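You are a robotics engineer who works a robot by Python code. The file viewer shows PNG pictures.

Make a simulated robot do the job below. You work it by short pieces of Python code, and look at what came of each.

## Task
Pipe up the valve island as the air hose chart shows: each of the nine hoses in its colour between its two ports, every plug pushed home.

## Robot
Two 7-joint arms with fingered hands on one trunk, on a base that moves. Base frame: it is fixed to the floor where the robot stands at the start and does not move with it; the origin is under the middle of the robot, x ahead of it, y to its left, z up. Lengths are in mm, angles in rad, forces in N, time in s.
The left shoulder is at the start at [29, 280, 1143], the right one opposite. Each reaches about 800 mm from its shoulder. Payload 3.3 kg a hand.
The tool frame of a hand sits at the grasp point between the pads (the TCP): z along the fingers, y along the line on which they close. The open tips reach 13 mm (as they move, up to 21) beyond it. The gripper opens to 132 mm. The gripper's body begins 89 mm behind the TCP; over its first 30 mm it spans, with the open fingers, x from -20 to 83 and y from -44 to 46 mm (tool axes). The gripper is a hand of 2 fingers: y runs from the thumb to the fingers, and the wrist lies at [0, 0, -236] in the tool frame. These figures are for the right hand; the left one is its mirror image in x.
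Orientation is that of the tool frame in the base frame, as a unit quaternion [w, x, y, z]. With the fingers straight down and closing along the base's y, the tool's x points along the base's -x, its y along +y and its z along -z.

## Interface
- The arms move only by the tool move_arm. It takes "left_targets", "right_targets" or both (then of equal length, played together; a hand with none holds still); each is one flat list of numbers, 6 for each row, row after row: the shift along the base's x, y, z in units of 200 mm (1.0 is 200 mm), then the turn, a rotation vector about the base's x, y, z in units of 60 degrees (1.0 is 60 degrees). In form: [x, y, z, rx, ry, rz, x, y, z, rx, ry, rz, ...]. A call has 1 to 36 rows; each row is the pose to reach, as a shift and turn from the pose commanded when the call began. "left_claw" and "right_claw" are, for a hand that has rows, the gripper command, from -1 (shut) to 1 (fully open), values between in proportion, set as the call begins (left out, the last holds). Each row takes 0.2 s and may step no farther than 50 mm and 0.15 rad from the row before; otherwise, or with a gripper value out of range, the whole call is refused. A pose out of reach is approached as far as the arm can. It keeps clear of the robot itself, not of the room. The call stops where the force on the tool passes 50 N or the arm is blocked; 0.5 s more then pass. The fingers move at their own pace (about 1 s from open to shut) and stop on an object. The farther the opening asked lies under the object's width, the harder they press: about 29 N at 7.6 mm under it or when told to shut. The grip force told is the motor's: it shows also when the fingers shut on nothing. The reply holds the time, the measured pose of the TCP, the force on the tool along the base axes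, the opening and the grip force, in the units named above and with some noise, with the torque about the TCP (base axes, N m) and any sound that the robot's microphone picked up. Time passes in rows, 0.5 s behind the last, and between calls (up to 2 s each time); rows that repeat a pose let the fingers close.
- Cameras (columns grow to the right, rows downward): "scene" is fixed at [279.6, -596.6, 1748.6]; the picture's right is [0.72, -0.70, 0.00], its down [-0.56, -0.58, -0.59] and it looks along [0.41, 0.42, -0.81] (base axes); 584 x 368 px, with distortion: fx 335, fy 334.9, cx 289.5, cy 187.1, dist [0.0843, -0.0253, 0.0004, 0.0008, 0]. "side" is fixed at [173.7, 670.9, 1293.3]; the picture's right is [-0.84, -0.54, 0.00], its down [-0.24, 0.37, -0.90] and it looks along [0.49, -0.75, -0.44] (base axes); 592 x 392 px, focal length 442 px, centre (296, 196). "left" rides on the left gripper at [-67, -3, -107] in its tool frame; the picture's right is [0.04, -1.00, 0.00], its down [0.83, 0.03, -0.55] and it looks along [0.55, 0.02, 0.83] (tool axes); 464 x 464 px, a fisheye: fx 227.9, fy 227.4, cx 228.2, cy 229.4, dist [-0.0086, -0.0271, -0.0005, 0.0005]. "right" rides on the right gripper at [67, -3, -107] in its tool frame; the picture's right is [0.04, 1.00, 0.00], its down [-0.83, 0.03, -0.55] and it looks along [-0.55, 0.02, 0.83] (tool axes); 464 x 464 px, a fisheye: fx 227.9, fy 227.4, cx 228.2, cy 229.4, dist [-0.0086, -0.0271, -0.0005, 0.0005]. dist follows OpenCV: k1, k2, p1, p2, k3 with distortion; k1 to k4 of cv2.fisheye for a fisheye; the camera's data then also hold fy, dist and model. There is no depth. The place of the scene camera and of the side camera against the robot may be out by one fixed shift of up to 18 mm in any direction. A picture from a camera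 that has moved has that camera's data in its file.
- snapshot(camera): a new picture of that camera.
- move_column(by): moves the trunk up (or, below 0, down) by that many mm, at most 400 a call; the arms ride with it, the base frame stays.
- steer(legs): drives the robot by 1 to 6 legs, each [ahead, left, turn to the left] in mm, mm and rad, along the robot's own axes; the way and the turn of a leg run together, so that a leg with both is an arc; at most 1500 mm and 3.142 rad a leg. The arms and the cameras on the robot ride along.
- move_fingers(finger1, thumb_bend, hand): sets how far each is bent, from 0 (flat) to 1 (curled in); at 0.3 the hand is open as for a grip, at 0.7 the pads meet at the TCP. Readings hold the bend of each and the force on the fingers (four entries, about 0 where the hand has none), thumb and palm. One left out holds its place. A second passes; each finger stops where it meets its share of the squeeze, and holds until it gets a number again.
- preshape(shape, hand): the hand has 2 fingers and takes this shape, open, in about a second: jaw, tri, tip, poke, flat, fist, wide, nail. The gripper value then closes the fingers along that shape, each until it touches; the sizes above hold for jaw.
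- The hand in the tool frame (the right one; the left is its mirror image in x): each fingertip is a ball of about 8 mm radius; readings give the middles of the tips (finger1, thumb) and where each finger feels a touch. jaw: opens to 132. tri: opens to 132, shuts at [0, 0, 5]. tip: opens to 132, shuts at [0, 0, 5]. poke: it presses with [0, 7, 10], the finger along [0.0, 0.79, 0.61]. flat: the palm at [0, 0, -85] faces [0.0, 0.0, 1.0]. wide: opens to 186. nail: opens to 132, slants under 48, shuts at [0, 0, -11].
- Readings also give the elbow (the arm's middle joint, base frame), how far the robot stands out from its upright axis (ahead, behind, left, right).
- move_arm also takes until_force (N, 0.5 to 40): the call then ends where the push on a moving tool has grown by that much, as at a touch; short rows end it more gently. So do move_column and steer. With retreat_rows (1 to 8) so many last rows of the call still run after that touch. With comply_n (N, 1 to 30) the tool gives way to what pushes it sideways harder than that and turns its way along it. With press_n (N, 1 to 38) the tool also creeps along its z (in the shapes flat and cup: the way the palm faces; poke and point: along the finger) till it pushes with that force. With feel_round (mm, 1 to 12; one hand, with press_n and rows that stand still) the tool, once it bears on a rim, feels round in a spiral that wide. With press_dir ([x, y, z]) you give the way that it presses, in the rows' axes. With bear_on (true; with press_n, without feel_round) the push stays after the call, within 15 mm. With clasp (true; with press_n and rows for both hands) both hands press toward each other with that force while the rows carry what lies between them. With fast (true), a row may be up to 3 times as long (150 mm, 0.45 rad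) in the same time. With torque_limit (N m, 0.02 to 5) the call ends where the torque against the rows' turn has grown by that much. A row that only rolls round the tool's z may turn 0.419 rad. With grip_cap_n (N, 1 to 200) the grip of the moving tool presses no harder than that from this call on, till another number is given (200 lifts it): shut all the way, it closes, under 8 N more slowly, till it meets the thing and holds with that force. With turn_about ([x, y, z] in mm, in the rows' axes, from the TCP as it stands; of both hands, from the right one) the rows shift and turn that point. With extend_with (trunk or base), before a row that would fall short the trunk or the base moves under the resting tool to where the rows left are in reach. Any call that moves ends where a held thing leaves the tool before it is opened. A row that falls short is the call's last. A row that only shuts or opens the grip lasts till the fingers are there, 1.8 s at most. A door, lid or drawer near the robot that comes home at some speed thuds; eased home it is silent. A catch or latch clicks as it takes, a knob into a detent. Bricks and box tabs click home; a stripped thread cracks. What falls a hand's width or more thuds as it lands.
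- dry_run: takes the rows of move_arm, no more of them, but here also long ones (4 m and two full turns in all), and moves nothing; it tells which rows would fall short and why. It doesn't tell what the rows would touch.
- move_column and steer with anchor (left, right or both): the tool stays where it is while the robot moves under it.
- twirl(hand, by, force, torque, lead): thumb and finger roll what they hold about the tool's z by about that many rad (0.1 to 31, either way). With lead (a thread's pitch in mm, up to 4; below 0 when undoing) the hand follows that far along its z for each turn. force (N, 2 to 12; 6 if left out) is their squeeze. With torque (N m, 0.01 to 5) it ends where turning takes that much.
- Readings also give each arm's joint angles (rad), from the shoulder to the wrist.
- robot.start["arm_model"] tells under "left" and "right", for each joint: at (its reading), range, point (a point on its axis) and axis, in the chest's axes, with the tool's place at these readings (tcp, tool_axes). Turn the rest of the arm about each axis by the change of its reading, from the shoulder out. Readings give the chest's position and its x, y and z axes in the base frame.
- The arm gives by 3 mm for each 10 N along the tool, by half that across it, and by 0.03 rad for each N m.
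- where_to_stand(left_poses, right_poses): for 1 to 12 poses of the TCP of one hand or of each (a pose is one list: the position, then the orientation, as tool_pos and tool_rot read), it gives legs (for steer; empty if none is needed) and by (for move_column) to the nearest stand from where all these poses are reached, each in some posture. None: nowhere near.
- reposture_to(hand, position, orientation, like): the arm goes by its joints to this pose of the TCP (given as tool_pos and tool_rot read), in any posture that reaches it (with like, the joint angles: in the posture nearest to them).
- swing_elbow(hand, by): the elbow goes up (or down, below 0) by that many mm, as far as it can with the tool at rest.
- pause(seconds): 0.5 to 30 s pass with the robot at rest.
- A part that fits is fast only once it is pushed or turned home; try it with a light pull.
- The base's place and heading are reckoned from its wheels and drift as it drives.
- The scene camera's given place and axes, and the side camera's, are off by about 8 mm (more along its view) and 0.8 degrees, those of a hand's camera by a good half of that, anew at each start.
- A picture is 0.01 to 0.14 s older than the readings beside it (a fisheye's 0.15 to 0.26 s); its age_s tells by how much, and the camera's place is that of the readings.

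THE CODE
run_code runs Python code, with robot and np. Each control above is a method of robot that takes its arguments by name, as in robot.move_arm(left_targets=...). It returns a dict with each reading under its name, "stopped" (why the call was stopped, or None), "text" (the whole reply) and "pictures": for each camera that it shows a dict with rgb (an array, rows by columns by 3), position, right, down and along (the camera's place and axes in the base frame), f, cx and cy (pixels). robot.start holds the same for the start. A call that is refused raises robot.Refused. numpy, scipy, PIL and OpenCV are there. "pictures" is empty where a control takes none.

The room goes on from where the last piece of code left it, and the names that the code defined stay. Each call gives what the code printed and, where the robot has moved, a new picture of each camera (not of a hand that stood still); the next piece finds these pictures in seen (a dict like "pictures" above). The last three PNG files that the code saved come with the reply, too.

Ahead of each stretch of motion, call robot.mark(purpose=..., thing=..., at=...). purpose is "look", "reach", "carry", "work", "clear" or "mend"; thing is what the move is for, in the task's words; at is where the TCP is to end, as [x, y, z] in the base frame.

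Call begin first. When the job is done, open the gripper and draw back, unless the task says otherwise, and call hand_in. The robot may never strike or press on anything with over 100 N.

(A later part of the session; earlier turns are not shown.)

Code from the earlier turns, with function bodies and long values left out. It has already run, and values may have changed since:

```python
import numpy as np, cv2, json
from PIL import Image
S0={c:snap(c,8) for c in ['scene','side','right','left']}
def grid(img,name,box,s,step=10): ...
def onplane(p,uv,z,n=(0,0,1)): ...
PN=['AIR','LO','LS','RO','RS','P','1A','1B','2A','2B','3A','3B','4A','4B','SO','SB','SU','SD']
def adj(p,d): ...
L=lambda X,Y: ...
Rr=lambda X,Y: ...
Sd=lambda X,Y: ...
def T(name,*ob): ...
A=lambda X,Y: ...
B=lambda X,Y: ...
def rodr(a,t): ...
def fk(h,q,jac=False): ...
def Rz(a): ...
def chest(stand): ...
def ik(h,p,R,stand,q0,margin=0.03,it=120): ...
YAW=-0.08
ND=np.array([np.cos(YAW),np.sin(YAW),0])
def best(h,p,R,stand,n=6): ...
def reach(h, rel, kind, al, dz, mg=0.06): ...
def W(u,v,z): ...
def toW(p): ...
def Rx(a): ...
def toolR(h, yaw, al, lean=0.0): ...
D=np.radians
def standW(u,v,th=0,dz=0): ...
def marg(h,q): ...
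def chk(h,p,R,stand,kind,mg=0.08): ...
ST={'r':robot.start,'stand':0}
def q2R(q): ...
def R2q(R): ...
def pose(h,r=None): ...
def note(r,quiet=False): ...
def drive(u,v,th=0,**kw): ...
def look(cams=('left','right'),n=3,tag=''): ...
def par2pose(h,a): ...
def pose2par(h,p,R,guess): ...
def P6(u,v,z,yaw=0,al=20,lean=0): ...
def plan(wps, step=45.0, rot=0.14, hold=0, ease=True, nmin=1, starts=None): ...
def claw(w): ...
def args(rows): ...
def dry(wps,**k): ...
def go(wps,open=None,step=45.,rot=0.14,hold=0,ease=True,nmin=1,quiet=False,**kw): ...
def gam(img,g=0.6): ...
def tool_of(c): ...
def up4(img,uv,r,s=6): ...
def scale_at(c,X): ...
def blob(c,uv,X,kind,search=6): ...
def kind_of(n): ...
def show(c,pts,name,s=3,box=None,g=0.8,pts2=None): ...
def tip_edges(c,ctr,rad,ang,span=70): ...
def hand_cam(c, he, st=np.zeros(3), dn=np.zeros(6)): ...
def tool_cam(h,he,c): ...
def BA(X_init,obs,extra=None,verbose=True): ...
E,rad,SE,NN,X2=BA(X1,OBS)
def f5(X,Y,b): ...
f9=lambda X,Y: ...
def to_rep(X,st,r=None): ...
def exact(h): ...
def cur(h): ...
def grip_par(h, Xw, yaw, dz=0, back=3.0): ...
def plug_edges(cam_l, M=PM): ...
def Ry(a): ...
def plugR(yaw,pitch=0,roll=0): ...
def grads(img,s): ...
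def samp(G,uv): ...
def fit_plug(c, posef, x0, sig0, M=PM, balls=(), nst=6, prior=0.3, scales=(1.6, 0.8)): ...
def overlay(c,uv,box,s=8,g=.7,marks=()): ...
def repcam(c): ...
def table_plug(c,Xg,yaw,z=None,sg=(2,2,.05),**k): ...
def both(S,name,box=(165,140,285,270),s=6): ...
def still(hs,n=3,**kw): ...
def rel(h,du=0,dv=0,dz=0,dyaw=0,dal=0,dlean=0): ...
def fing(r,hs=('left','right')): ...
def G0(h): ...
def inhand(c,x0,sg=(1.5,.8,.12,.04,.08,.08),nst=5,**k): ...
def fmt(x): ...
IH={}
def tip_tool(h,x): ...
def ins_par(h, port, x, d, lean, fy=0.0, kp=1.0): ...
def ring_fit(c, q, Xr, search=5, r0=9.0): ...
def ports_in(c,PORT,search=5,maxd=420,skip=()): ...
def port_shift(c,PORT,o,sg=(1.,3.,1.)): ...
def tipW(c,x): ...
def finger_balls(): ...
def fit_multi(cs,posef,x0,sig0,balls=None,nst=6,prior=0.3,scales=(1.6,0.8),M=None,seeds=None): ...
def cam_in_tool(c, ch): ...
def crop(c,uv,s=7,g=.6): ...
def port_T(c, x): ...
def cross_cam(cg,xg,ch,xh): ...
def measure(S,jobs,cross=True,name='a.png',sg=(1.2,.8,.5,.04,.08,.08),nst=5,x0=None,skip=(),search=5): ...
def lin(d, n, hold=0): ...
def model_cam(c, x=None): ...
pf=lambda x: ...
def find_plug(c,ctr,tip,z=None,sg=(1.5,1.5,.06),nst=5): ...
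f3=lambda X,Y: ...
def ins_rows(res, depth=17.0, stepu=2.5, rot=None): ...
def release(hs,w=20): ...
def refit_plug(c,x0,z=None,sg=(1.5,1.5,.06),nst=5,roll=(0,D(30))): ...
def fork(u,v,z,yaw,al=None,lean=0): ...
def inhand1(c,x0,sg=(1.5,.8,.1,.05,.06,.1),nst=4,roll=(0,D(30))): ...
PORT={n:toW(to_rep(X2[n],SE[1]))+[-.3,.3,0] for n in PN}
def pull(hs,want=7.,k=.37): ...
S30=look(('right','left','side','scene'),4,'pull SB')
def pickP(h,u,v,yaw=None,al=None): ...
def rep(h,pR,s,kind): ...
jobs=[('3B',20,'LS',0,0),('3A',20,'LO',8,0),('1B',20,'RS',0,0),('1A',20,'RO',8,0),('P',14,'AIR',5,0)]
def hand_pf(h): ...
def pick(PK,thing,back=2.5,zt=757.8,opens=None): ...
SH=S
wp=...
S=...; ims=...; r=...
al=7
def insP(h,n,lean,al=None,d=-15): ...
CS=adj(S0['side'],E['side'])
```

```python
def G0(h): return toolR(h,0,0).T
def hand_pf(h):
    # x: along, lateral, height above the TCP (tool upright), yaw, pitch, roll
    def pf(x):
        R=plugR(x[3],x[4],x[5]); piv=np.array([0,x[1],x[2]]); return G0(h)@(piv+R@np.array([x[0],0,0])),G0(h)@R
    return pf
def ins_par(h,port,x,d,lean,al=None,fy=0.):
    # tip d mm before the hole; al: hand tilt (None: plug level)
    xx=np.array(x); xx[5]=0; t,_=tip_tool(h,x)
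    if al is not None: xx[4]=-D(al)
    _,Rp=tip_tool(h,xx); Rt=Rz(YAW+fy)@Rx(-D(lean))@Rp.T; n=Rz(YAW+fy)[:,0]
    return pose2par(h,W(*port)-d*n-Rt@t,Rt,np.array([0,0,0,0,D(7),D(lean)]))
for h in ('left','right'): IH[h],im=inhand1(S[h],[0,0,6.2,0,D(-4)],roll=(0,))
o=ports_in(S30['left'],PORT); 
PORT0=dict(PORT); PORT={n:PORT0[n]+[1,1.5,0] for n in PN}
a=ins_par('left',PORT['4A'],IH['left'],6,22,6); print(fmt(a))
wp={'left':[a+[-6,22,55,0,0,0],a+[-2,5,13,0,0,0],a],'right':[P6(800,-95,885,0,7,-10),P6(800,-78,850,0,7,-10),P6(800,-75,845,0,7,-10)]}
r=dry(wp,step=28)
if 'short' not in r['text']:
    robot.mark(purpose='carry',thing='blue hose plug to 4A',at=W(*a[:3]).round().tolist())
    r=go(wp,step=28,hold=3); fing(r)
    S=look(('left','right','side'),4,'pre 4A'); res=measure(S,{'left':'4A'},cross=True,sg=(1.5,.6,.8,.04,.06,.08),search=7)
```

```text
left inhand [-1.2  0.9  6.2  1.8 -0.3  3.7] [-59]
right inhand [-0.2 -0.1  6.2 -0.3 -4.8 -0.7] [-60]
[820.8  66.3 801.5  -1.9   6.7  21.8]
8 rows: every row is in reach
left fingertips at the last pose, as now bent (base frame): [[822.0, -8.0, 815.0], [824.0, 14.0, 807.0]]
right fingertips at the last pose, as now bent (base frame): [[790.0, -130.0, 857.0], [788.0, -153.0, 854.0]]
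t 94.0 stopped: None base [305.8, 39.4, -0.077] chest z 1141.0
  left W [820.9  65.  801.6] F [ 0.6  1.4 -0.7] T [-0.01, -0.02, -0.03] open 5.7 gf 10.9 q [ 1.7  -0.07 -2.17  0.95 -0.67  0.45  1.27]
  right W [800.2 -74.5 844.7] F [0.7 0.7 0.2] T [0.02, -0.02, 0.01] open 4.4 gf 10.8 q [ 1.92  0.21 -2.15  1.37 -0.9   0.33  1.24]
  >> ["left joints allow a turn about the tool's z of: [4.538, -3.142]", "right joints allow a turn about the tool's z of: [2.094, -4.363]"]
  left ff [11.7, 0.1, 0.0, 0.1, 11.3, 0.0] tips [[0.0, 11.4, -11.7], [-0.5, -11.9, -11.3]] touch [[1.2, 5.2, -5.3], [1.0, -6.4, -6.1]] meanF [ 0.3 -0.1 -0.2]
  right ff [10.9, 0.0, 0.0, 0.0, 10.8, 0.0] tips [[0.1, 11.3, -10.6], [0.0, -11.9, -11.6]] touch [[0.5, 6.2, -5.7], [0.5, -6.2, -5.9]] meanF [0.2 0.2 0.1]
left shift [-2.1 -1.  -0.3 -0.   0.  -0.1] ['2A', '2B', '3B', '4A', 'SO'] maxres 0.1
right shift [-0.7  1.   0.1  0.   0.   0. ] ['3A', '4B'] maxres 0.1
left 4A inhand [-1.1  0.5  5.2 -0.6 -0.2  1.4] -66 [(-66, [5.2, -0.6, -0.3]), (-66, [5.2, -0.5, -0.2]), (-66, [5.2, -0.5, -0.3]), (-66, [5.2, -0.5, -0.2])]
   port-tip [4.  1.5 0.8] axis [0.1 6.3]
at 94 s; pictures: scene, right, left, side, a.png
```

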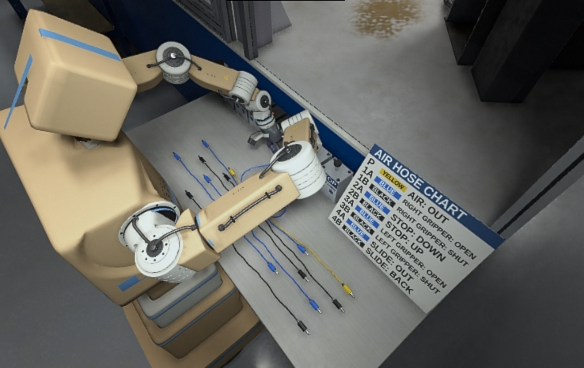

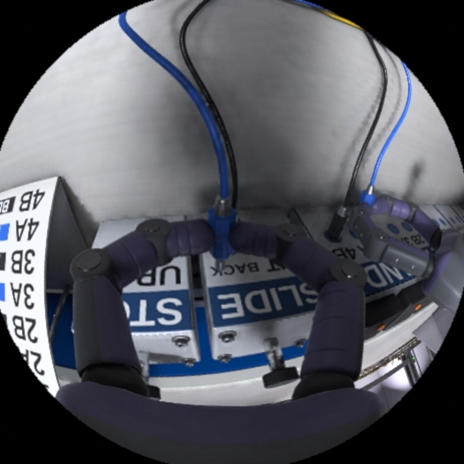

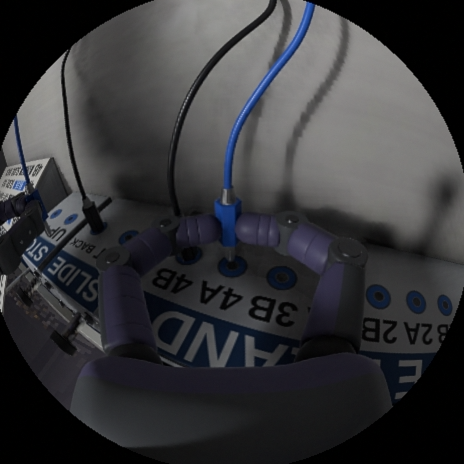

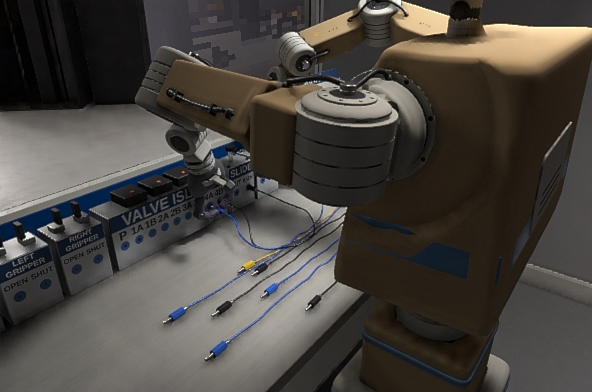

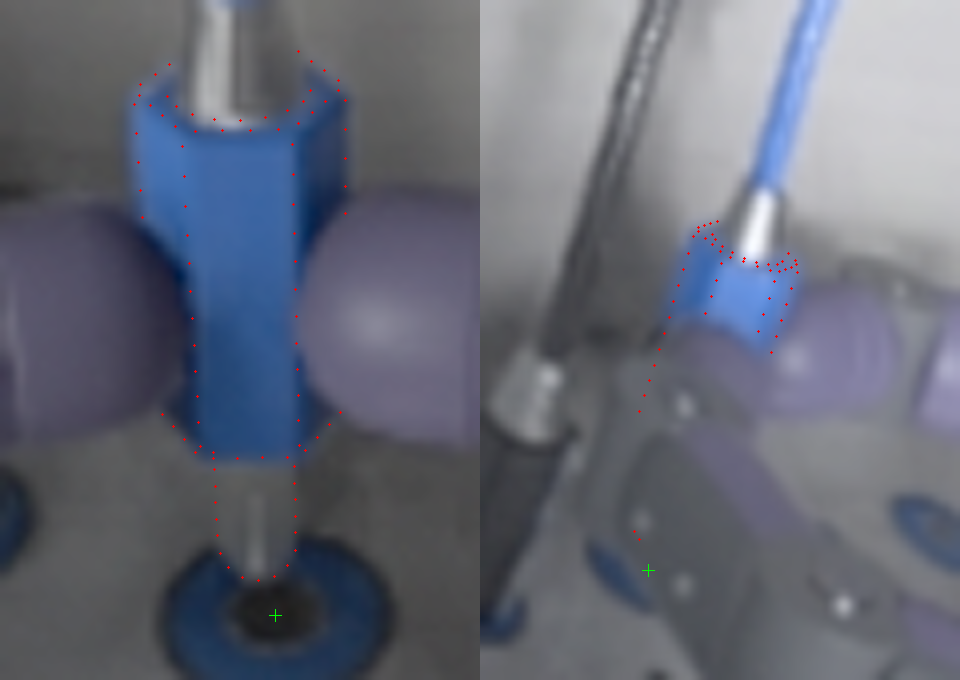

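```python
def ins_rows(res,axes,depth=21.,stepu=3.,lev=.85):
    out={}
    for h,e in res.items(): out[h]=max(0,min(e[0]-2.5,e[0]*.5))
    n=int(np.ceil(max(res[h][0]+depth-u1 for h,u1 in out.items())/stepu)); a={}
    for h,u1 in out.items():
        e=res[h]; up=np.r_[0,axes[h][1:]]*(29+IH[h][0])*lev
        pts=[np.array((u1*.6,e[1]*.7,e[2]*.7)),np.array((u1,e[1],e[2]))]
        for k in range(n):
            u=u1+(e[0]+depth-u1)*(k+1)/n; pts.append(np.array((u,e[1],e[2]))+up*np.clip((u-e[0]-2.5)/9,0,1))
        a[h+'_targets']=[float(x) for p in pts for x in np.r_[W(*p)/200,0,0,0]]
    return a
def insert(S,res,thing,depth=21.,uf=24):
    axes={h:tipW(S[h],IH[h])[1] for h in res}; h0=list(res)[0]
    robot.mark(purpose='work',thing=thing,at=(exact(h0)[0]+W(*(res[h0]+[14.5,0,0]))).round().tolist())
    r=note(robot.move_arm(**ins_rows(res,axes,depth),until_force=uf)); fing(r,list(res)); return r
r=insert(S,res,'blue hose plug into 4A')
S=look(('left','right'),4,'home 4A'); res=measure(S,{'left':'4A'},cross=False,sg=(2,.6,.15,.04,.08,.08))
```

```text
t 96.4 stopped: None base [305.8, 39.4, -0.077] chest z 1141.5
  left W [842.1  66.2 804.3] F [-13.4   2.3   3.1] T [0.0, -0.01, 0.08] open 5.4 gf 24.5 q [ 1.66 -0.17 -2.25  0.69 -0.66  0.63  1.22]
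  right W [799.9 -74.5 844.9] F [-0.2  0.3  0. ] T [0.0, 0.0, -0.02] open 4.4 gf 11.0 q [ 1.91  0.21 -2.15  1.36 -0.9   0.33  1.24]
  >> ["left joints allow a turn about the tool's z of: [4.538, -1.396]", 'heard: snap']
  left ff [24.9, 0.1, 0.1, 0.0, 26.2, 0.0] tips [[0.0, 11.4, -11.7], [-0.5, -11.9, -11.3]] touch [[0.3, 5.4, -6.6], [1.9, -5.8, -6.2]] meanF None
left shift [ 1.4 -1.   0.   0.1  0.   0. ] ['2A', '2B', 'SO'] maxres 0
left 4A inhand [-1.7  0.4  5.2  0.5 -0.4  1. ] -23 [(-23, [5.2, 1.1, -0.4]), (-23, [5.2, 0.9, -0.3]), (-22, [5.2, 0.5, -0.2]), (-22, [5.2, -0.1, -1.1])]
   port-tip [-13.1  -0.3  -2. ] axis [1.  5.4]
at 96 s; pictures: scene, left, side, a.png
```

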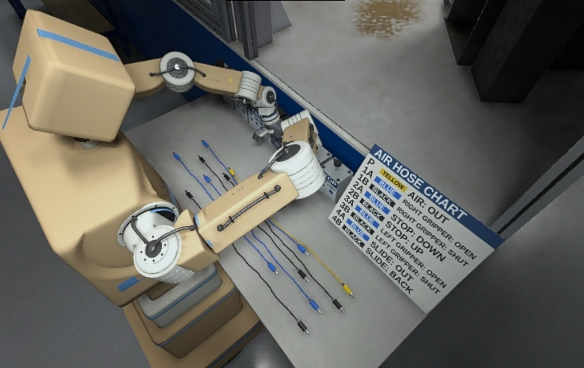

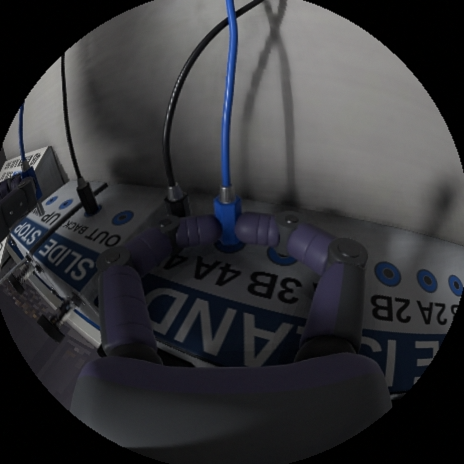

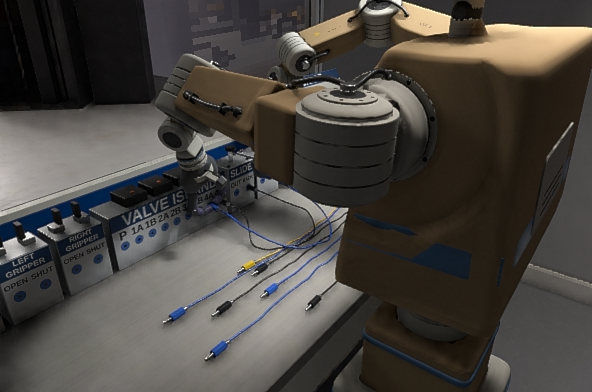

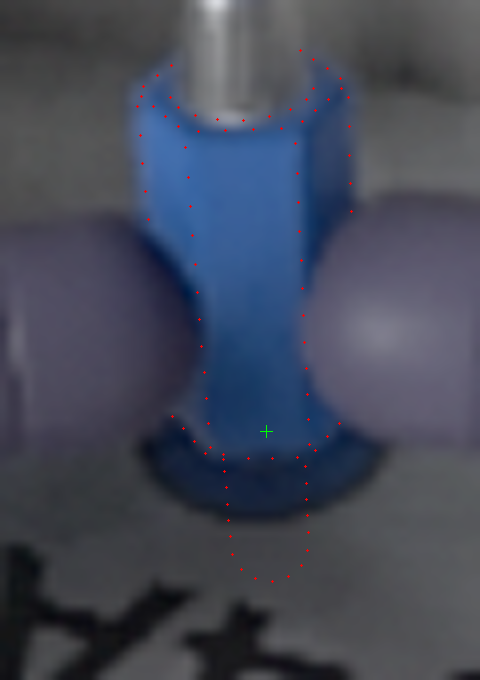

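```python
def pull(hs,want=7.,k=.45):
    r=ST['r']; d={h:(-(want-toW(r[h+'_contact_force'])[0])*k,0,0) for h in hs}; p0={h:exact(h)[0] for h in hs}
    r=note(robot.move_arm(**lin(d,2,1)),True); ok=True
    for h in hs:
        F=toW(r[h+'_contact_force']); mv=toW(exact(h)[0]-p0[h]); print(h,'pull cmd',round(d[h][0],1),'F',F.round(1),'moved',mv.round(1),'grip',r[h+'_gripper_force'],[l for l in r['text'].split('\n') if 'heard' in l]); ok&=bool(F[0]>3.5 and mv[0]>-5)
    return ok
robot.mark(purpose='work',thing='blue hose plug in 4A, light pull',at=exact('left')[0].round().tolist())
ok=pull(['left'])
S=look(('left',),4,'pull 4A'); res=measure(S,{'left':'4A'},cross=False,sg=(2,.6,.15,.04,.08,.08))
if ok:
    robot.mark(purpose='clear',thing='blue hose plug in 4A',at=W(760,210,880).round().tolist())
    r=release(['left'],19); print(r['left_grip_width'],r['left_finger forces'],r['left_contact_force'])
    r=go({'left':[rel('left',-10,9,22),P6(760,210,880,25,7,5)]},step=40,hold=0)
    S=look(('left','right','side'),4,'after 4A'); grid(gam(S['side']['rgb'],.8),'b.png',(140,150,360,330),6,20)
```

```text
left pull cmd -9.2 F [ 6.5 -0.8 -2.7] moved [-0.8  0.4  1.2] grip 25.2 []
left shift [-2.3 -0.5  1.1  0.1 -0.   0. ] ['2A', '2B', 'SO'] maxres 0.1
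left 4A inhand [-1.6  0.4  5.1 -0.2 -0.6  1.4] -24 [(-24, [5.2, -0.1, -0.6]), (-24, [5.2, -0.3, -0.6]), (-24, [5.2, -0.1, -0.7]), (-23, [5.2, -0.3, -0.6])]
   port-tip [-16.    0.   -2.3] axis [0.6 5.8]
17.4 [0.0, 0.0, 0.0, 0.0, 0.0, 0.0] [-0.6, 0.0, -0.1]
t 101.5 stopped: None base [305.8, 39.4, -0.077] chest z 1140.1
  left W [758.4 210.1 879.3] F [1.3 0.  0.8] T [0.0, 0.0, 0.02] open 17.4 gf 0.0 q [ 2.01  0.23 -2.04  1.61 -1.13  0.22  1.81]
  right W [800.1 -73.8 845.1] F [0.2 0.5 0.1] T [-0.02, 0.03, 0.0] open 4.4 gf 11.0 q [ 1.92  0.21 -2.15  1.37 -0.9   0.33  1.24]
  >> ["left joints allow a turn about the tool's z of: [5.061, -1.222]"]
at 101 s; pictures: scene, left, side, a.png, b.png
```

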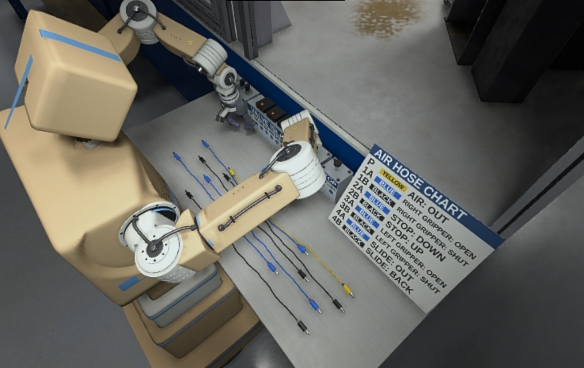

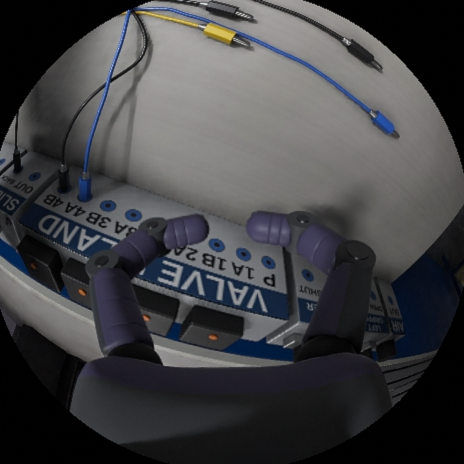

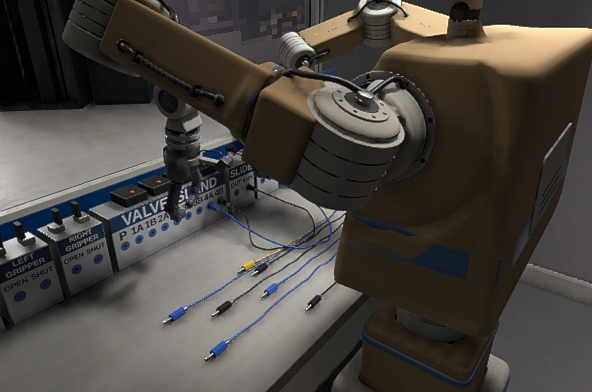

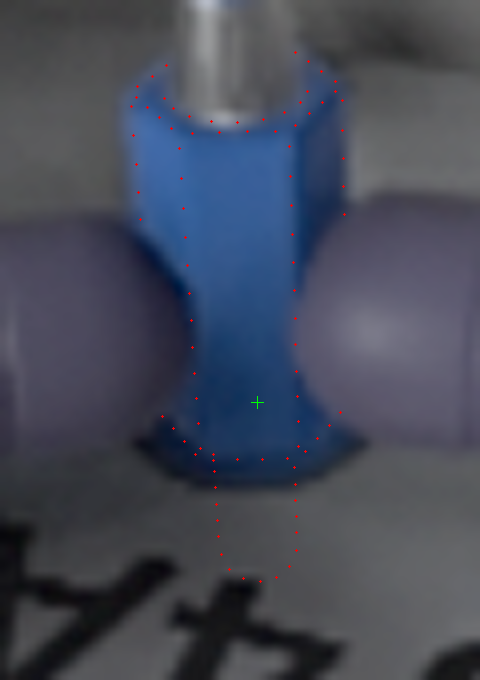

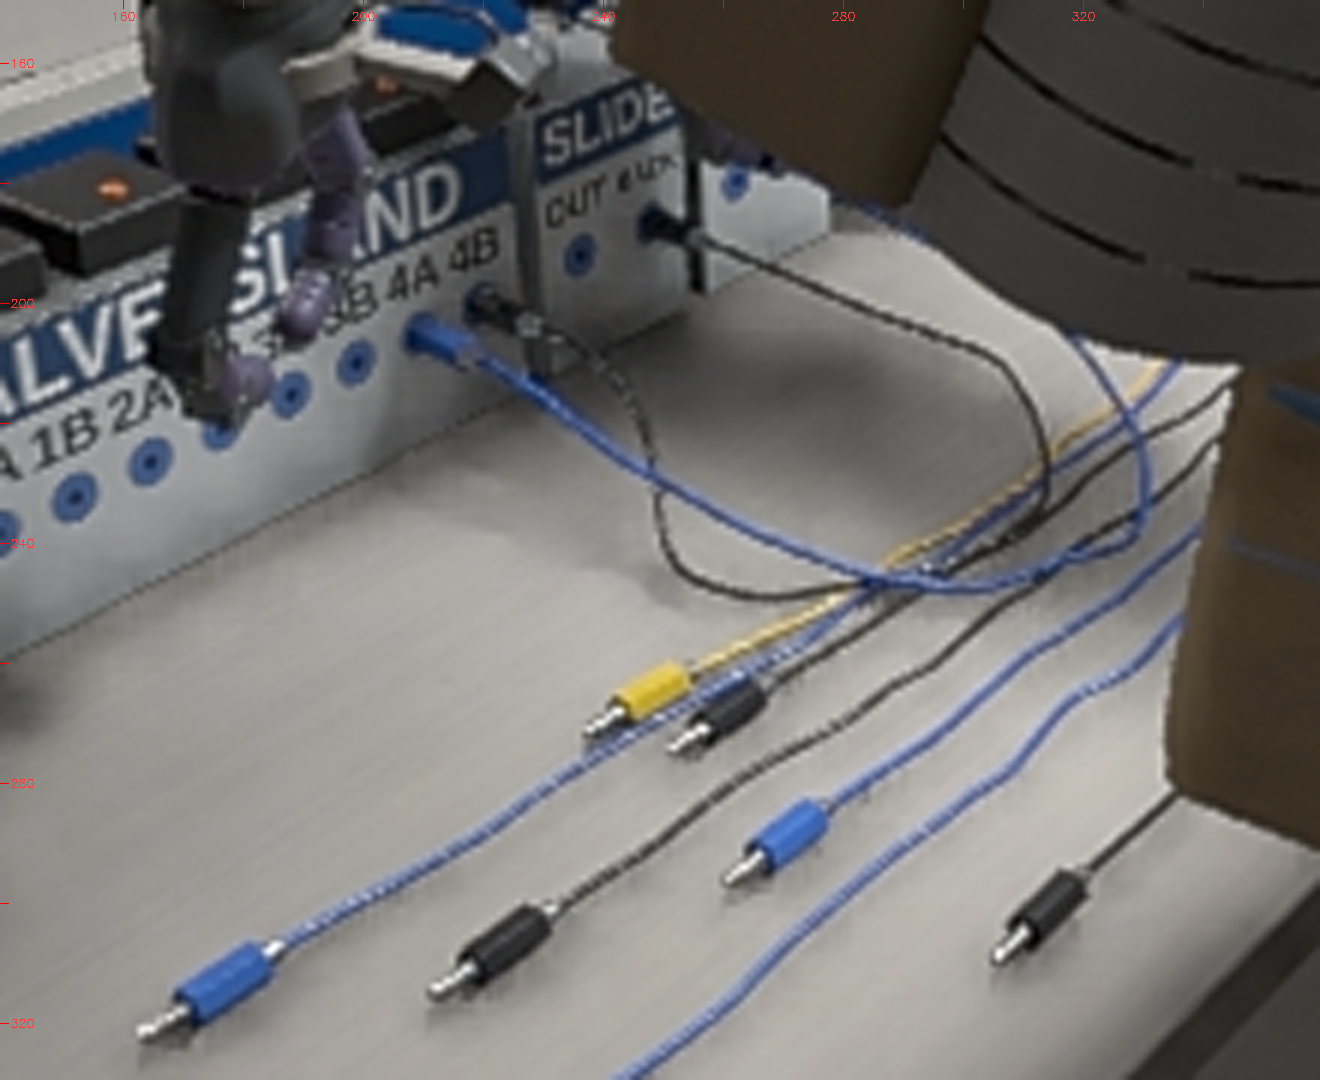

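```python
def insP(h,n,lean,al=7,d=-15):
    R=toolR(h,YAW,D(al),D(lean)); return W(*PORT[n])-ND*(d+29-6)-R@np.array([0,0,-5.2]),R
for s in [(301.7,63.7,0),(312,80,0),(310,75,4),(308,80,6)]:
    sd=standW(s[0],s[1],D(s[2])); print(s,[rep('right',insP('right','SO',le),sd,'ins') for le in (0,3)])
def insPar(h,n,lean,al=7): p,R=insP(h,n,lean,al); return pose2par(h,p,R,np.array([0,0,0,0,D(al),D(lean)]))
dry({'right':[insPar('right','SO',2)]})
for a,la,b,lb in [('3B',9,'LS',5),('3A',9,'LO',5)]:
    for s in [(315,205,0),(312,210,4),(308,215,7),(305,215,10)]:
        sd=standW(s[0],s[1],D(s[2])); print(a,b,s,rep('right',insP('right',a,la),sd,'ins'),'|',rep('left',insP('left',b,lb),sd,'ins'))
```

```text
(301.7, 63.7, 0) [' 4.3 el0.54 j2 -0.32 j5 -0.93 j7  1.13', ' 9.9 el0.61 j2 -0.32 j5 -0.93 j7  1.17']
(312, 80, 0) [' 0.0 el0.55 j2 -0.26 j5 -1.09 j7  0.97', ' 0.1 el0.58 j2 -0.32 j5 -0.99 j7  1.11']
(310, 75, 4) [' 0.0 el0.72 j2 -0.09 j5 -1.20 j7  0.95', ' 0.0 el0.54 j2 -0.19 j5 -1.28 j7  0.86']
(308, 80, 6) [' 0.0 el0.90 j2  0.00 j5 -1.14 j7  1.07', ' 0.0 el0.80 j2 -0.06 j5 -1.20 j7  1.02']
3 rows: right hand would fall short: row 3 (row 3: the arm would meet the robot's body; short by 12.0 mm and 0.035 rad; another posture of the arm reaches the last pose; with extend_with the robot looks for a place from which the rows are in reach)
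right fingertips at the last pose, as now bent (base frame): [[841.0, -78.0, 812.0], [839.0, -101.0, 814.0]]
3B LS (315, 205, 0)  9.9 el0.71 j2 -0.32 j5 -1.00 j7  1.17 |  0.0 el1.09 j2  0.30 j5 -0.94 j7  0.90
3B LS (312, 210, 4)  0.0 el0.52 j2 -0.28 j5 -1.24 j7  0.95 |  0.0 el0.88 j2  0.12 j5 -0.92 j7  0.86
3B LS (308, 215, 7)  0.0 el0.71 j2 -0.11 j5 -1.30 j7  0.97 |  0.0 el0.58 j2 -0.06 j5 -0.95 j7  0.77
3B LS (305, 215, 10)  0.0 el0.95 j2 -0.01 j5 -1.18 j7  1.16 |  4.6 el0.40 j2 -0.19 j5 -0.87 j7  0.80
3A LO (315, 205, 0) 22.0 el0.70 j2 -0.32 j5 -1.08 j7  1.13 |  0.0 el1.10 j2  0.38 j5 -0.92 j7  0.83
3A LO (312, 210, 4)  7.1 el0.68 j2 -0.32 j5 -1.04 j7  1.20 |  0.0 el0.89 j2  0.20 j5 -0.89 j7  0.80
3A LO (308, 215, 7)  0.0 el0.54 j2 -0.29 j5 -1.21 j7  1.03 |  0.0 el0.63 j2  0.03 j5 -0.91 j7  0.73
3A LO (305, 215, 10)  0.0 el0.66 j2 -0.14 j5 -1.31 j7  1.01 |  4.4 el0.39 j2 -0.11 j5 -0.87 j7  0.72
at 101 s; pictures: scene, side
```

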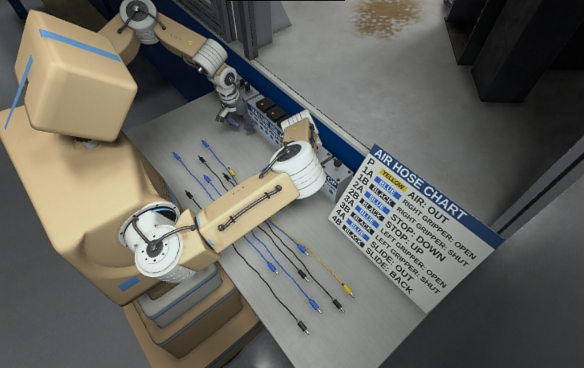

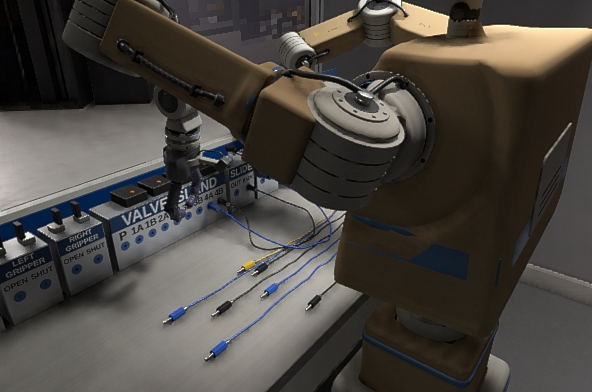

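```python
robot.mark(purpose='carry',thing='blue hose plug to SLIDE: OUT',at=W(820,-22,803).round().tolist())
r=drive(304,78,D(6))
r=note(robot.pause(seconds=0.5),True)
S=look(('right','left'),4,'stand SO')
def locate(c,search=8,skip=()):
    # ports in this stand's reported frame, from one settled picture
    o=ports_in(c,PORT,search,skip=skip); sh,P_,e=port_shift(c,PORT,o,(4,5,1.2)); print(c['cam'],'shift',fmt(sh),list(o),'maxres',max([0]+[np.abs(v).max() for v in e.values()])); return P_
Pr=locate(S['right']); Pl=locate(S['left'])
IH['right'],im=inhand1(S['right'],[0,0,5.2,0,0],roll=(0,))
a=ins_par('right',Pr['SO'],IH['right'],6,2,6); print(fmt(a),Pr['SO'],Pl['SO'])
wp={'right':[a+[-3,1,14,0,0,0],a]}
r=dry({'right':wp['right']+[a+[27,0,3,0,0,0]]},step=15)
```

```text
t 102.5 stopped: None base [306.9, 51.2, 0.025] chest z 1139.6
  left W [743.3 270.  879.4] F [ 0.1  0.4 -1. ] T [0.01, -0.03, -0.03] open 17.4 gf 0.0 q [ 2.01  0.23 -2.04  1.61 -1.13  0.22  1.81]
  right W [814.   -9.6 845.7] F [-0.5  0.4 -0.7] T [0.0, -0.03, -0.02] open 4.4 gf 11.4 q [ 1.92  0.22 -2.15  1.37 -0.9   0.33  1.25]
right shift [-2.2 -1.5 -0.7 -0.   0.   0.1] ['3A', '3B', 'SU', 'SD'] maxres 0
left shift [-2.2 -1.6  0.8  0.2 -0.   0. ] ['LS', 'RO', 'RS', 'P', '2A', '2B', '3A', '3B', '4A'] maxres 0.3
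right inhand [ 0.9  0.4  5.2  2.9 -1.9  2.3] [-31]
[816.3 -21.4 801.5  -2.9   6.1   1.7] [851.65 -20.79 808.75] [851.78 -20.64 809.51]
7 rows: every row is in reach
right fingertips at the last pose, as now bent (base frame): [[840.0, -78.0, 814.0], [837.0, -101.0, 816.0]]
at 103 s; pictures: scene, right, left, side
```

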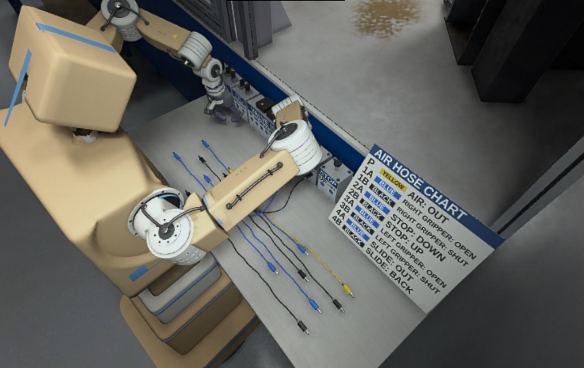

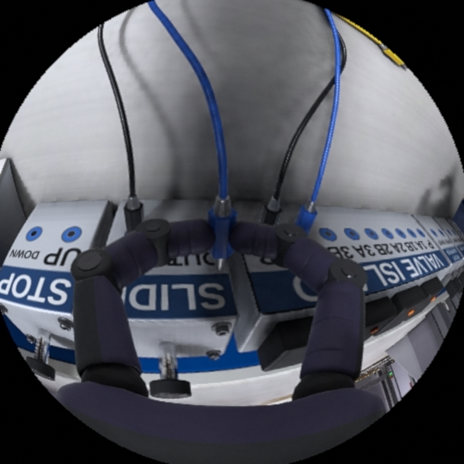

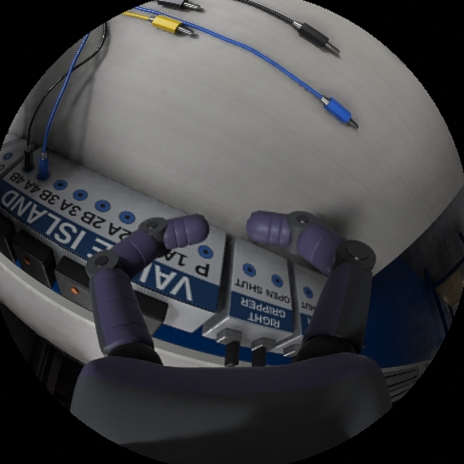

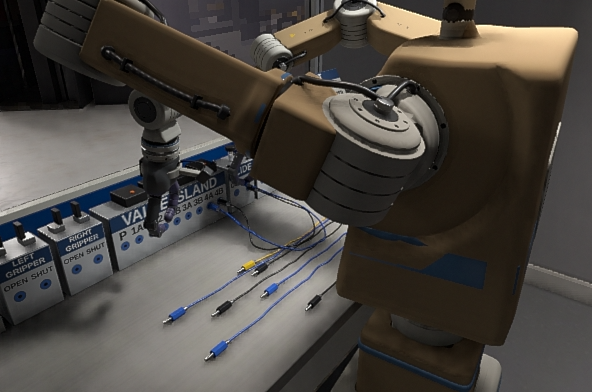

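```python
PORT={n:np.r_[(Pr[n][:2]+Pl[n][:2])/2,809.5] for n in PN}; USED={'4B','SB','4A'}
r=go(wp,step=15,hold=3); fing(r,['right'])
S=look(('right',),4,'pre SO'); res=measure(S,{'right':'SO'},cross=False,sg=(1.5,.6,.1,.04,.06,.08),skip=USED)
```

```text
t 105.3 stopped: None base [306.8, 51.1, 0.023] chest z 1132.4
  left W [743.8 269.4 879.4] F [-0.5  0.9 -0.1] T [0.0, 0.0, -0.02] open 17.4 gf 0.1 q [ 2.03  0.24 -2.03  1.61 -1.14  0.24  1.82]
  right W [818.  -21.  801.1] F [ 0.3 -0.4  1.1] T [0.04, -0.01, 0.0] open 4.4 gf 10.9 q [ 1.84  0.02 -2.2   1.16 -1.06  0.32  1.34]
  >> ["right joints allow a turn about the tool's z of: [1.92, -4.538]"]
  right ff [11.1, 0.0, 0.0, 0.0, 11.1, 0.0] tips [[0.1, 11.3, -10.6], [0.0, -11.9, -11.6]] touch [[0.4, 4.7, -5.8], [0.1, -5.4, -6.0]] meanF [ 0.  -0.3 -0.3]
right shift [ 0.6 -1.   0.5 -0.1 -0.   0.1] ['2B', '3A', '3B', 'SO', 'SD'] maxres 0.1
right SO inhand [ 0.6 -0.2  5.2 -0.2 -4.5 -0.7] -51 [(-50, [5.2, -0.4, -4.4]), (-50, [5.2, -0.5, -4.3]), (-50, [5.2, -0.3, -4.4]), (-50, [5.2, -0.4, -4.3])]
   port-tip [6.3 2.1 1.8] axis [-2.8  1.8]
at 105 s; pictures: scene, right, side, a.png
```

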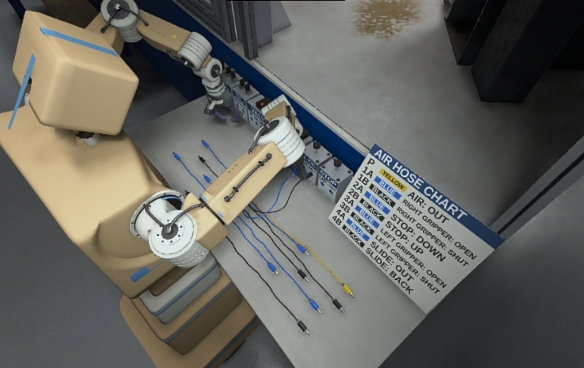

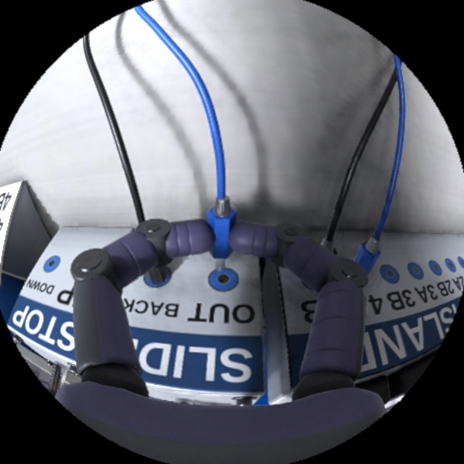

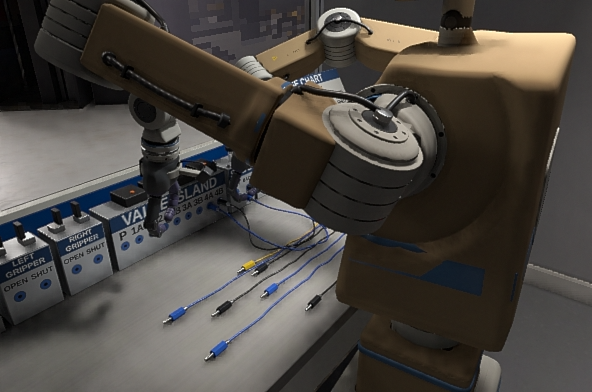

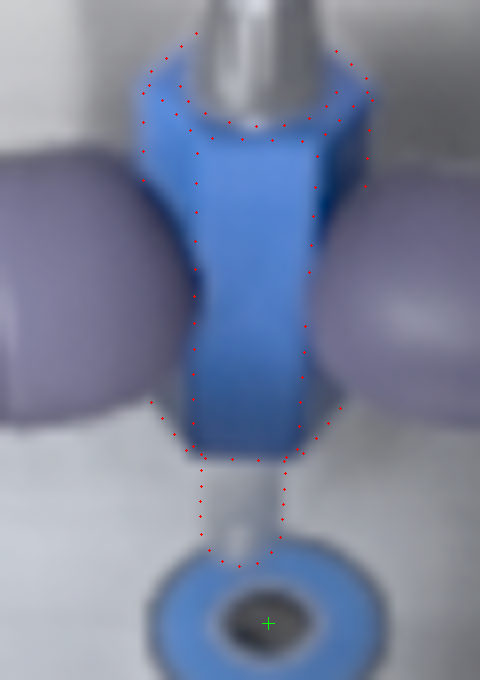

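```python
def ins_rows(res,axes,arm,depth=21.,stepu=3.,lev=.7):
    out={h:max(0,min(e[0]-2.5,e[0]*.5)) for h,e in res.items()}
    n=int(np.ceil(max(res[h][0]+depth-u1 for h,u1 in out.items())/stepu)); a={}
    for h,u1 in out.items():
        e=res[h]; up=np.r_[0,0,axes[h][2]]*(29+IH[h][0])*lev; psi=-axes[h][1]
        pts=[(np.array((u1*.6,e[1]*.7,e[2]*.7)),.7*psi),(np.array((u1,e[1],e[2])),psi)]
        for k in range(n):
            u=u1+(e[0]+depth-u1)*(k+1)/n; pts.append((np.array((u,e[1],e[2]))+up*np.clip((u-e[0]-2.5)/9,0,1),psi))
        a[h+'_targets']=[float(x) for p,ps in pts for x in np.r_[(W(*p)+arm[h]-Rz(ps)@arm[h])/200,0,0,ps/(np.pi/3)]]
    return a
def heard(r): return [l for l in r['text'].split('\n') if 'heard' in l]
def insert(S,res,thing,depth=21.5,uf=24):
    axes={h:tipW(S[h],IH[h])[1] for h in res}; h0=list(res)[0]; arm={h:tool_of(S[h])[1]@tip_tool(h,IH[h])[0] for h in res}
    robot.mark(purpose='work',thing=thing,at=(exact(h0)[0]+W(*(res[h0]+[14.5,0,0]))).round().tolist())
    r=note(robot.move_arm(**ins_rows(res,axes,arm,depth),until_force=uf)); fing(r,list(res)); return r
r=insert(S,res,'blue hose plug into SLIDE: OUT'); ok=False
if 'snap' in str(heard(r)) and not r['stopped']:
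    robot.mark(purpose='work',thing='blue hose plug in SLIDE: OUT, light pull',at=exact('right')[0].round().tolist()); ok=pull(['right'])
S=look(('right',),4,'pull SO'); res=measure(S,{'right':'SO'},cross=False,sg=(2,.6,.15,.04,.08,.08),skip=USED|{'SO'})
```

```text
t 107.9 stopped: None base [306.8, 51.1, 0.023] chest z 1135.0
  left W [743.1 270.  879.2] F [ 0.3 -0.2 -0.3] T [0.03, 0.03, -0.01] open 17.4 gf 0.1 q [ 2.02  0.23 -2.03  1.6  -1.13  0.24  1.81]
  right W [840.4 -21.3 804.5] F [-15.5  -0.7   1.2] T [0.03, -0.07, 0.02] open 3.5 gf 25.2 q [ 1.78 -0.05 -2.22  0.91 -1.1   0.41  1.14]
  >> ["right joints allow a turn about the tool's z of: [2.269, -4.363]", 'heard: snap']
  right ff [26.3, 0.0, 0.0, 0.0, 27.1, 0.0] tips [[0.1, 11.3, -10.6], [-0.3, -10.5, -11.5]] touch [[-0.3, 5.5, -4.6], [-1.9, -5.7, -6.0]] meanF None
right pull cmd -10.1 F [10.6  2.3 -1.1] moved [-1.2 -0.3  0.1] grip 24.9 []
right shift [-0.3  0.9 -0.9  0.   0.   0. ] ['3A', '3B', 'SU', 'SD'] maxres 0.1
right SO inhand [ 0.3  0.   5.2 -0.9 -4.  -1.1] -33 [(-33, [5.2, -1.0, -3.7]), (-33, [5.2, -1.3, -4.3]), (-31, [5.2, -1.4, 1.1]), (-31, [5.2, -1.4, 0.9])]
   port-tip [-15.2   1.1  -1.6] axis [-0.9  2.3]
at 109 s; pictures: scene, right, side, a.png
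```

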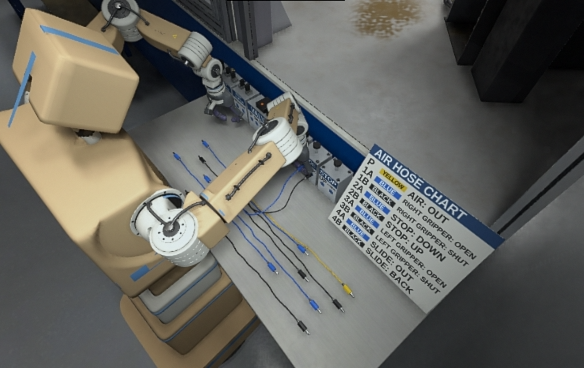

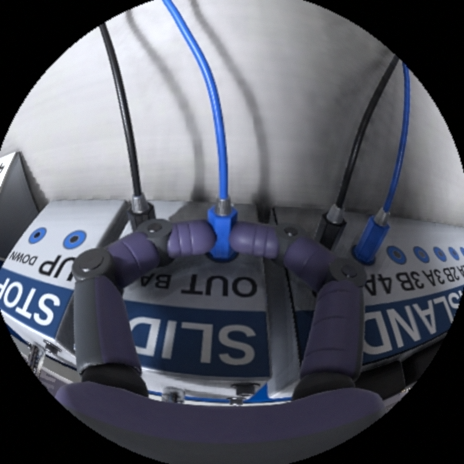

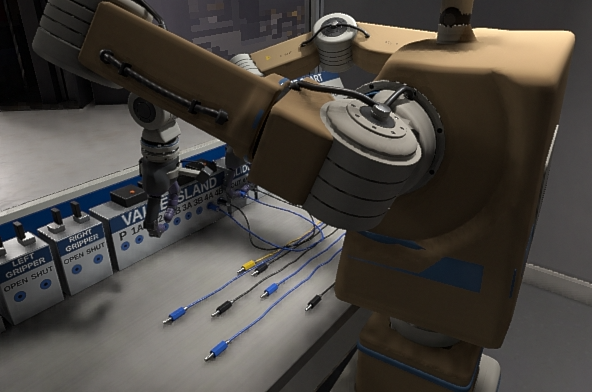

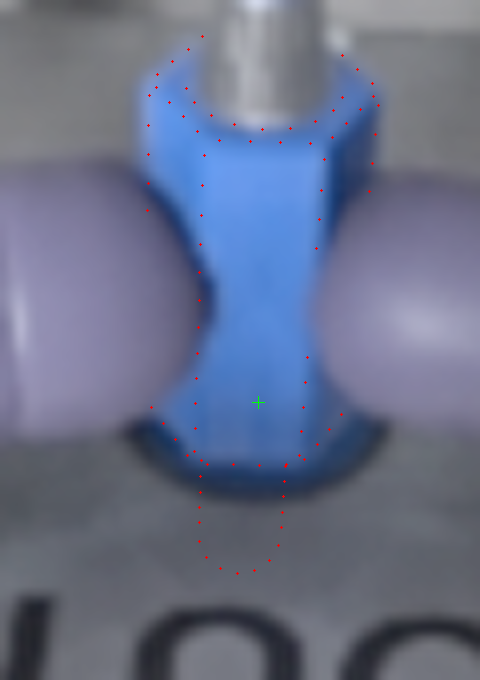

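```python
USED|={'SO'}; AL=7
def pickP(h,u,v,yaw=None,al=7,z=758):
    yaw=(90 if h=='left' else -90) if yaw is None else yaw; return W(u,v,z),toolR(h,YAW+D(yaw),D(al))
def scan(Lp,Rp,stands,back=None):
    for s in stands:
        sd=standW(s[0],s[1],D(s[2])); t=f"{s} L {rep('left',pickP('left',*Lp),sd,'pick')} | R {rep('right',pickP('right',*Rp),sd,'pick')}"
        if back: t+=f" || back {rep('left',pickP('left',back,Lp[1]-3,65,7,840),sd,'pick')} | {rep('right',pickP('right',back,Rp[1]+3,-70,7,840),sd,'pick')}"
        print(t)
scan((604,268),(602,-307),[(304,78,6),(260,0,0),(230,40,0),(230,80,0),(200,80,0),(200,120,0),(230,60,-5)],565)
scan((655,329),(654,-246),[(308,213,7),(280,120,0),(250,120,0),(250,160,0),(230,160,0)],570)
```

```text
(304, 78, 6) L 22.5 el1.76 j2  0.25 j5 -1.39 j7  2.92 | R  0.0 el2.21 j2  1.05 j5 -1.10 j7  2.73 || back 12.8 el2.19 j2  0.24 j5 -1.39 j7  2.92 | 19.0 el2.43 j2  1.18 j5 -1.32 j7  2.46
(260, 0, 0) L  0.0 el1.90 j2  0.54 j5 -1.32 j7  2.92 | R  0.0 el1.95 j2  0.57 j5 -1.07 j7  2.88 || back  0.0 el2.30 j2  0.55 j5 -1.24 j7  2.80 |  0.0 el2.31 j2  0.63 j5 -1.12 j7  2.76
(230, 40, 0) L  0.0 el1.72 j2  0.36 j5 -1.24 j7  2.92 | R  0.0 el1.80 j2  0.65 j5 -1.06 j7  2.67 || back  0.0 el2.13 j2  0.37 j5 -1.13 j7  2.80 |  0.0 el2.15 j2  0.75 j5 -1.15 j7  2.51
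(230, 80, 0) L  1.5 el1.62 j2  0.27 j5 -1.39 j7  2.92 | R  0.0 el1.77 j2  0.75 j5 -1.04 j7  2.54 || back  0.0 el2.06 j2  0.26 j5 -1.18 j7  2.87 |  0.0 el2.12 j2  0.87 j5 -1.18 j7  2.35
(200, 80, 0) L  0.0 el1.48 j2  0.20 j5 -1.26 j7  2.86 | R  0.0 el1.61 j2  0.68 j5 -1.04 j7  2.47 || back  0.0 el1.92 j2  0.24 j5 -1.17 j7  2.74 |  0.0 el1.97 j2  0.81 j5 -1.16 j7  2.28
(200, 120, 0) L  0.0 el1.39 j2  0.07 j5 -1.27 j7  2.89 | R  0.0 el1.56 j2  0.76 j5 -1.03 j7  2.35 || back  0.0 el1.82 j2  0.13 j5 -1.23 j7  2.78 |  0.0 el1.91 j2  0.91 j5 -1.18 j7  2.12
(230, 60, -5) L  9.1 el1.76 j2  0.47 j5 -1.39 j7  2.92 | R  0.0 el1.66 j2  0.56 j5 -1.05 j7  2.55 || back  0.0 el2.21 j2  0.44 j5 -1.25 j7  2.92 |  0.0 el2.02 j2  0.68 j5 -1.13 j7  2.37
(308, 213, 7) L  3.4 el1.36 j2 -0.11 j5 -1.39 j7  2.92 | R  0.0 el1.90 j2  1.22 j5 -1.13 j7  2.31 || back 17.3 el1.94 j2 -0.04 j5 -1.39 j7  2.92 | 46.4 el2.29 j2  1.33 j5 -1.39 j7  2.25
(280, 120, 0) L  0.0 el1.67 j2  0.32 j5 -1.32 j7  2.92 | R  0.0 el1.78 j2  0.69 j5 -1.05 j7  2.61 || back  9.2 el2.25 j2  0.41 j5 -1.39 j7  2.92 |  0.0 el2.35 j2  0.87 j5 -1.17 j7  2.55
(250, 120, 0) L  0.0 el1.54 j2  0.23 j5 -1.15 j7  2.87 | R  0.0 el1.62 j2  0.63 j5 -1.05 j7  2.53 || back  0.0 el2.16 j2  0.31 j5 -1.14 j7  2.90 |  0.0 el2.21 j2  0.83 j5 -1.17 j7  2.47
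(250, 160, 0) L  0.0 el1.43 j2  0.14 j5 -1.28 j7  2.86 | R  0.0 el1.58 j2  0.71 j5 -1.04 j7  2.41 || back  0.8 el2.06 j2  0.25 j5 -1.39 j7  2.92 |  0.0 el2.16 j2  0.97 j5 -1.21 j7  2.30
(230, 160, 0) L  0.0 el1.30 j2  0.11 j5 -1.28 j7  2.77 | R  0.0 el1.46 j2  0.66 j5 -1.04 j7  2.37 || back  0.0 el1.99 j2  0.20 j5 -1.20 j7  2.87 |  0.0 el2.07 j2  0.92 j5 -1.19 j7  2.26
at 109 s; pictures: none, as the robot has not moved
```

```python
def fork(u,v,z,yaw,al=None,lean=0):
    al=AL if al is None else al; k=11*np.sin(D(al)); return P6(u+k*np.cos(D(yaw)),v+k*np.sin(D(yaw)),z,yaw,al,lean)
def hover(G,thing,z=786,via=None,opens=None):
    wp={h:((via or {}).get(h,[]))+[fork(g[0]-2*np.cos(D(g[2])),g[1]-2*np.sin(D(g[2])),z,g[2])] for h,g in G.items()}
    r=dry(wp,step=40)
    if 'short' in r['text']: return None,None
    robot.mark(purpose='reach',thing=thing,at=W(*wp[list(G)[0]][-1][:3]).round().tolist())
    r=go(wp,step=40,hold=3,open=opens or {h:20 for h in G})
    S=look(list(G),4,'hover'); PK={}; ims=[]
    for h,g in G.items(): PK[h],im=refit_plug(S[h],[g[0],g[1],D(g[2])],sg=(3,3,.08),nst=8); ims.append(im)
    Image.fromarray(np.hstack(ims)).save('a.png'); return S,PK
robot.mark(purpose='clear',thing='blue hose plug in SLIDE: OUT',at=W(800,-40,865).round().tolist())
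r=release(['right'],18); print(r['right_grip_width'],r['right_finger forces'])
r=go({'right':[rel('right',-8,0,24),P6(800,-45,865,-15,7,0)]},step=35,quiet=True); print(r['stopped'])
robot.mark(purpose='reach',thing='black hose for 3B and LEFT GRIPPER: SHUT',at=W(604,268,786).round().tolist())
r=drive(215,70,0)
S,PK=hover({'left':(604,270,90),'right':(602,-305,-90)},'both plugs of the black hose for 3B and LEFT GRIPPER: SHUT',via={'left':[P6(620,255,825,75,7)],'right':[P6(615,-280,825,-78,7)]})
```

```text
19.2 [0.0, 0.0, 0.1, 0.0, 3.1, 0.1]
None
t 113.6 stopped: None base [223.5, 53.1, -0.078] chest z 1134.8
  left W [676.9 218.4 878.7] F [ 0.  -0.4 -0.4] T [0.0, 0.03, 0.0] open 17.4 gf 0.1 q [ 2.02  0.23 -2.03  1.61 -1.13  0.23  1.81]
  right W [ 696.5 -102.4  863.1] F [0.1 0.  0.8] T [-0.03, -0.03, -0.01] open 19.2 gf 0.0 q [ 1.92  0.2  -1.98  1.39 -1.27  0.22  1.55]
11 rows: every row is in reach
left fingertips at the last pose, as now bent (base frame): [[641.0, 218.0, 797.0], [605.0, 221.0, 796.0]]
right fingertips at the last pose, as now bent (base frame): [[594.0, -352.0, 797.0], [558.0, -350.0, 797.0]]
t 117.3 stopped: None base [223.7, 53.1, -0.078] chest z 1137.3
  left W [604.3 270.7 785.3] F [ 0.3 -0.9  0. ] T [0.0, 0.01, -0.01] open 17.4 gf 0.1 q [ 1.78  0.27 -2.03  1.71 -1.26  0.08  2.99]
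  right W [ 601.4 -305.   786.2] F [0.2 0.2 0.1] T [-0.03, -0.03, 0.01] open 19.3 gf 0.0 q [ 1.83  0.78 -2.11  1.78 -1.26  0.    2.54]
  >> ["left joints allow a turn about the tool's z of: [6.109, 0.0]", "right joints allow a turn about the tool's z of: [0.524, -5.585]"]
left plug [602.9 270. ] yaw,roll [90.6 62.5] -76 [-74, -76] from [604 270] 90.0
right plug [ 604.6 -306.4] yaw,roll [-89.8   0.3] -95 [-95, -92] from [ 602 -305] -90.0
at 117 s; pictures: scene, right, left, side, a.png
```

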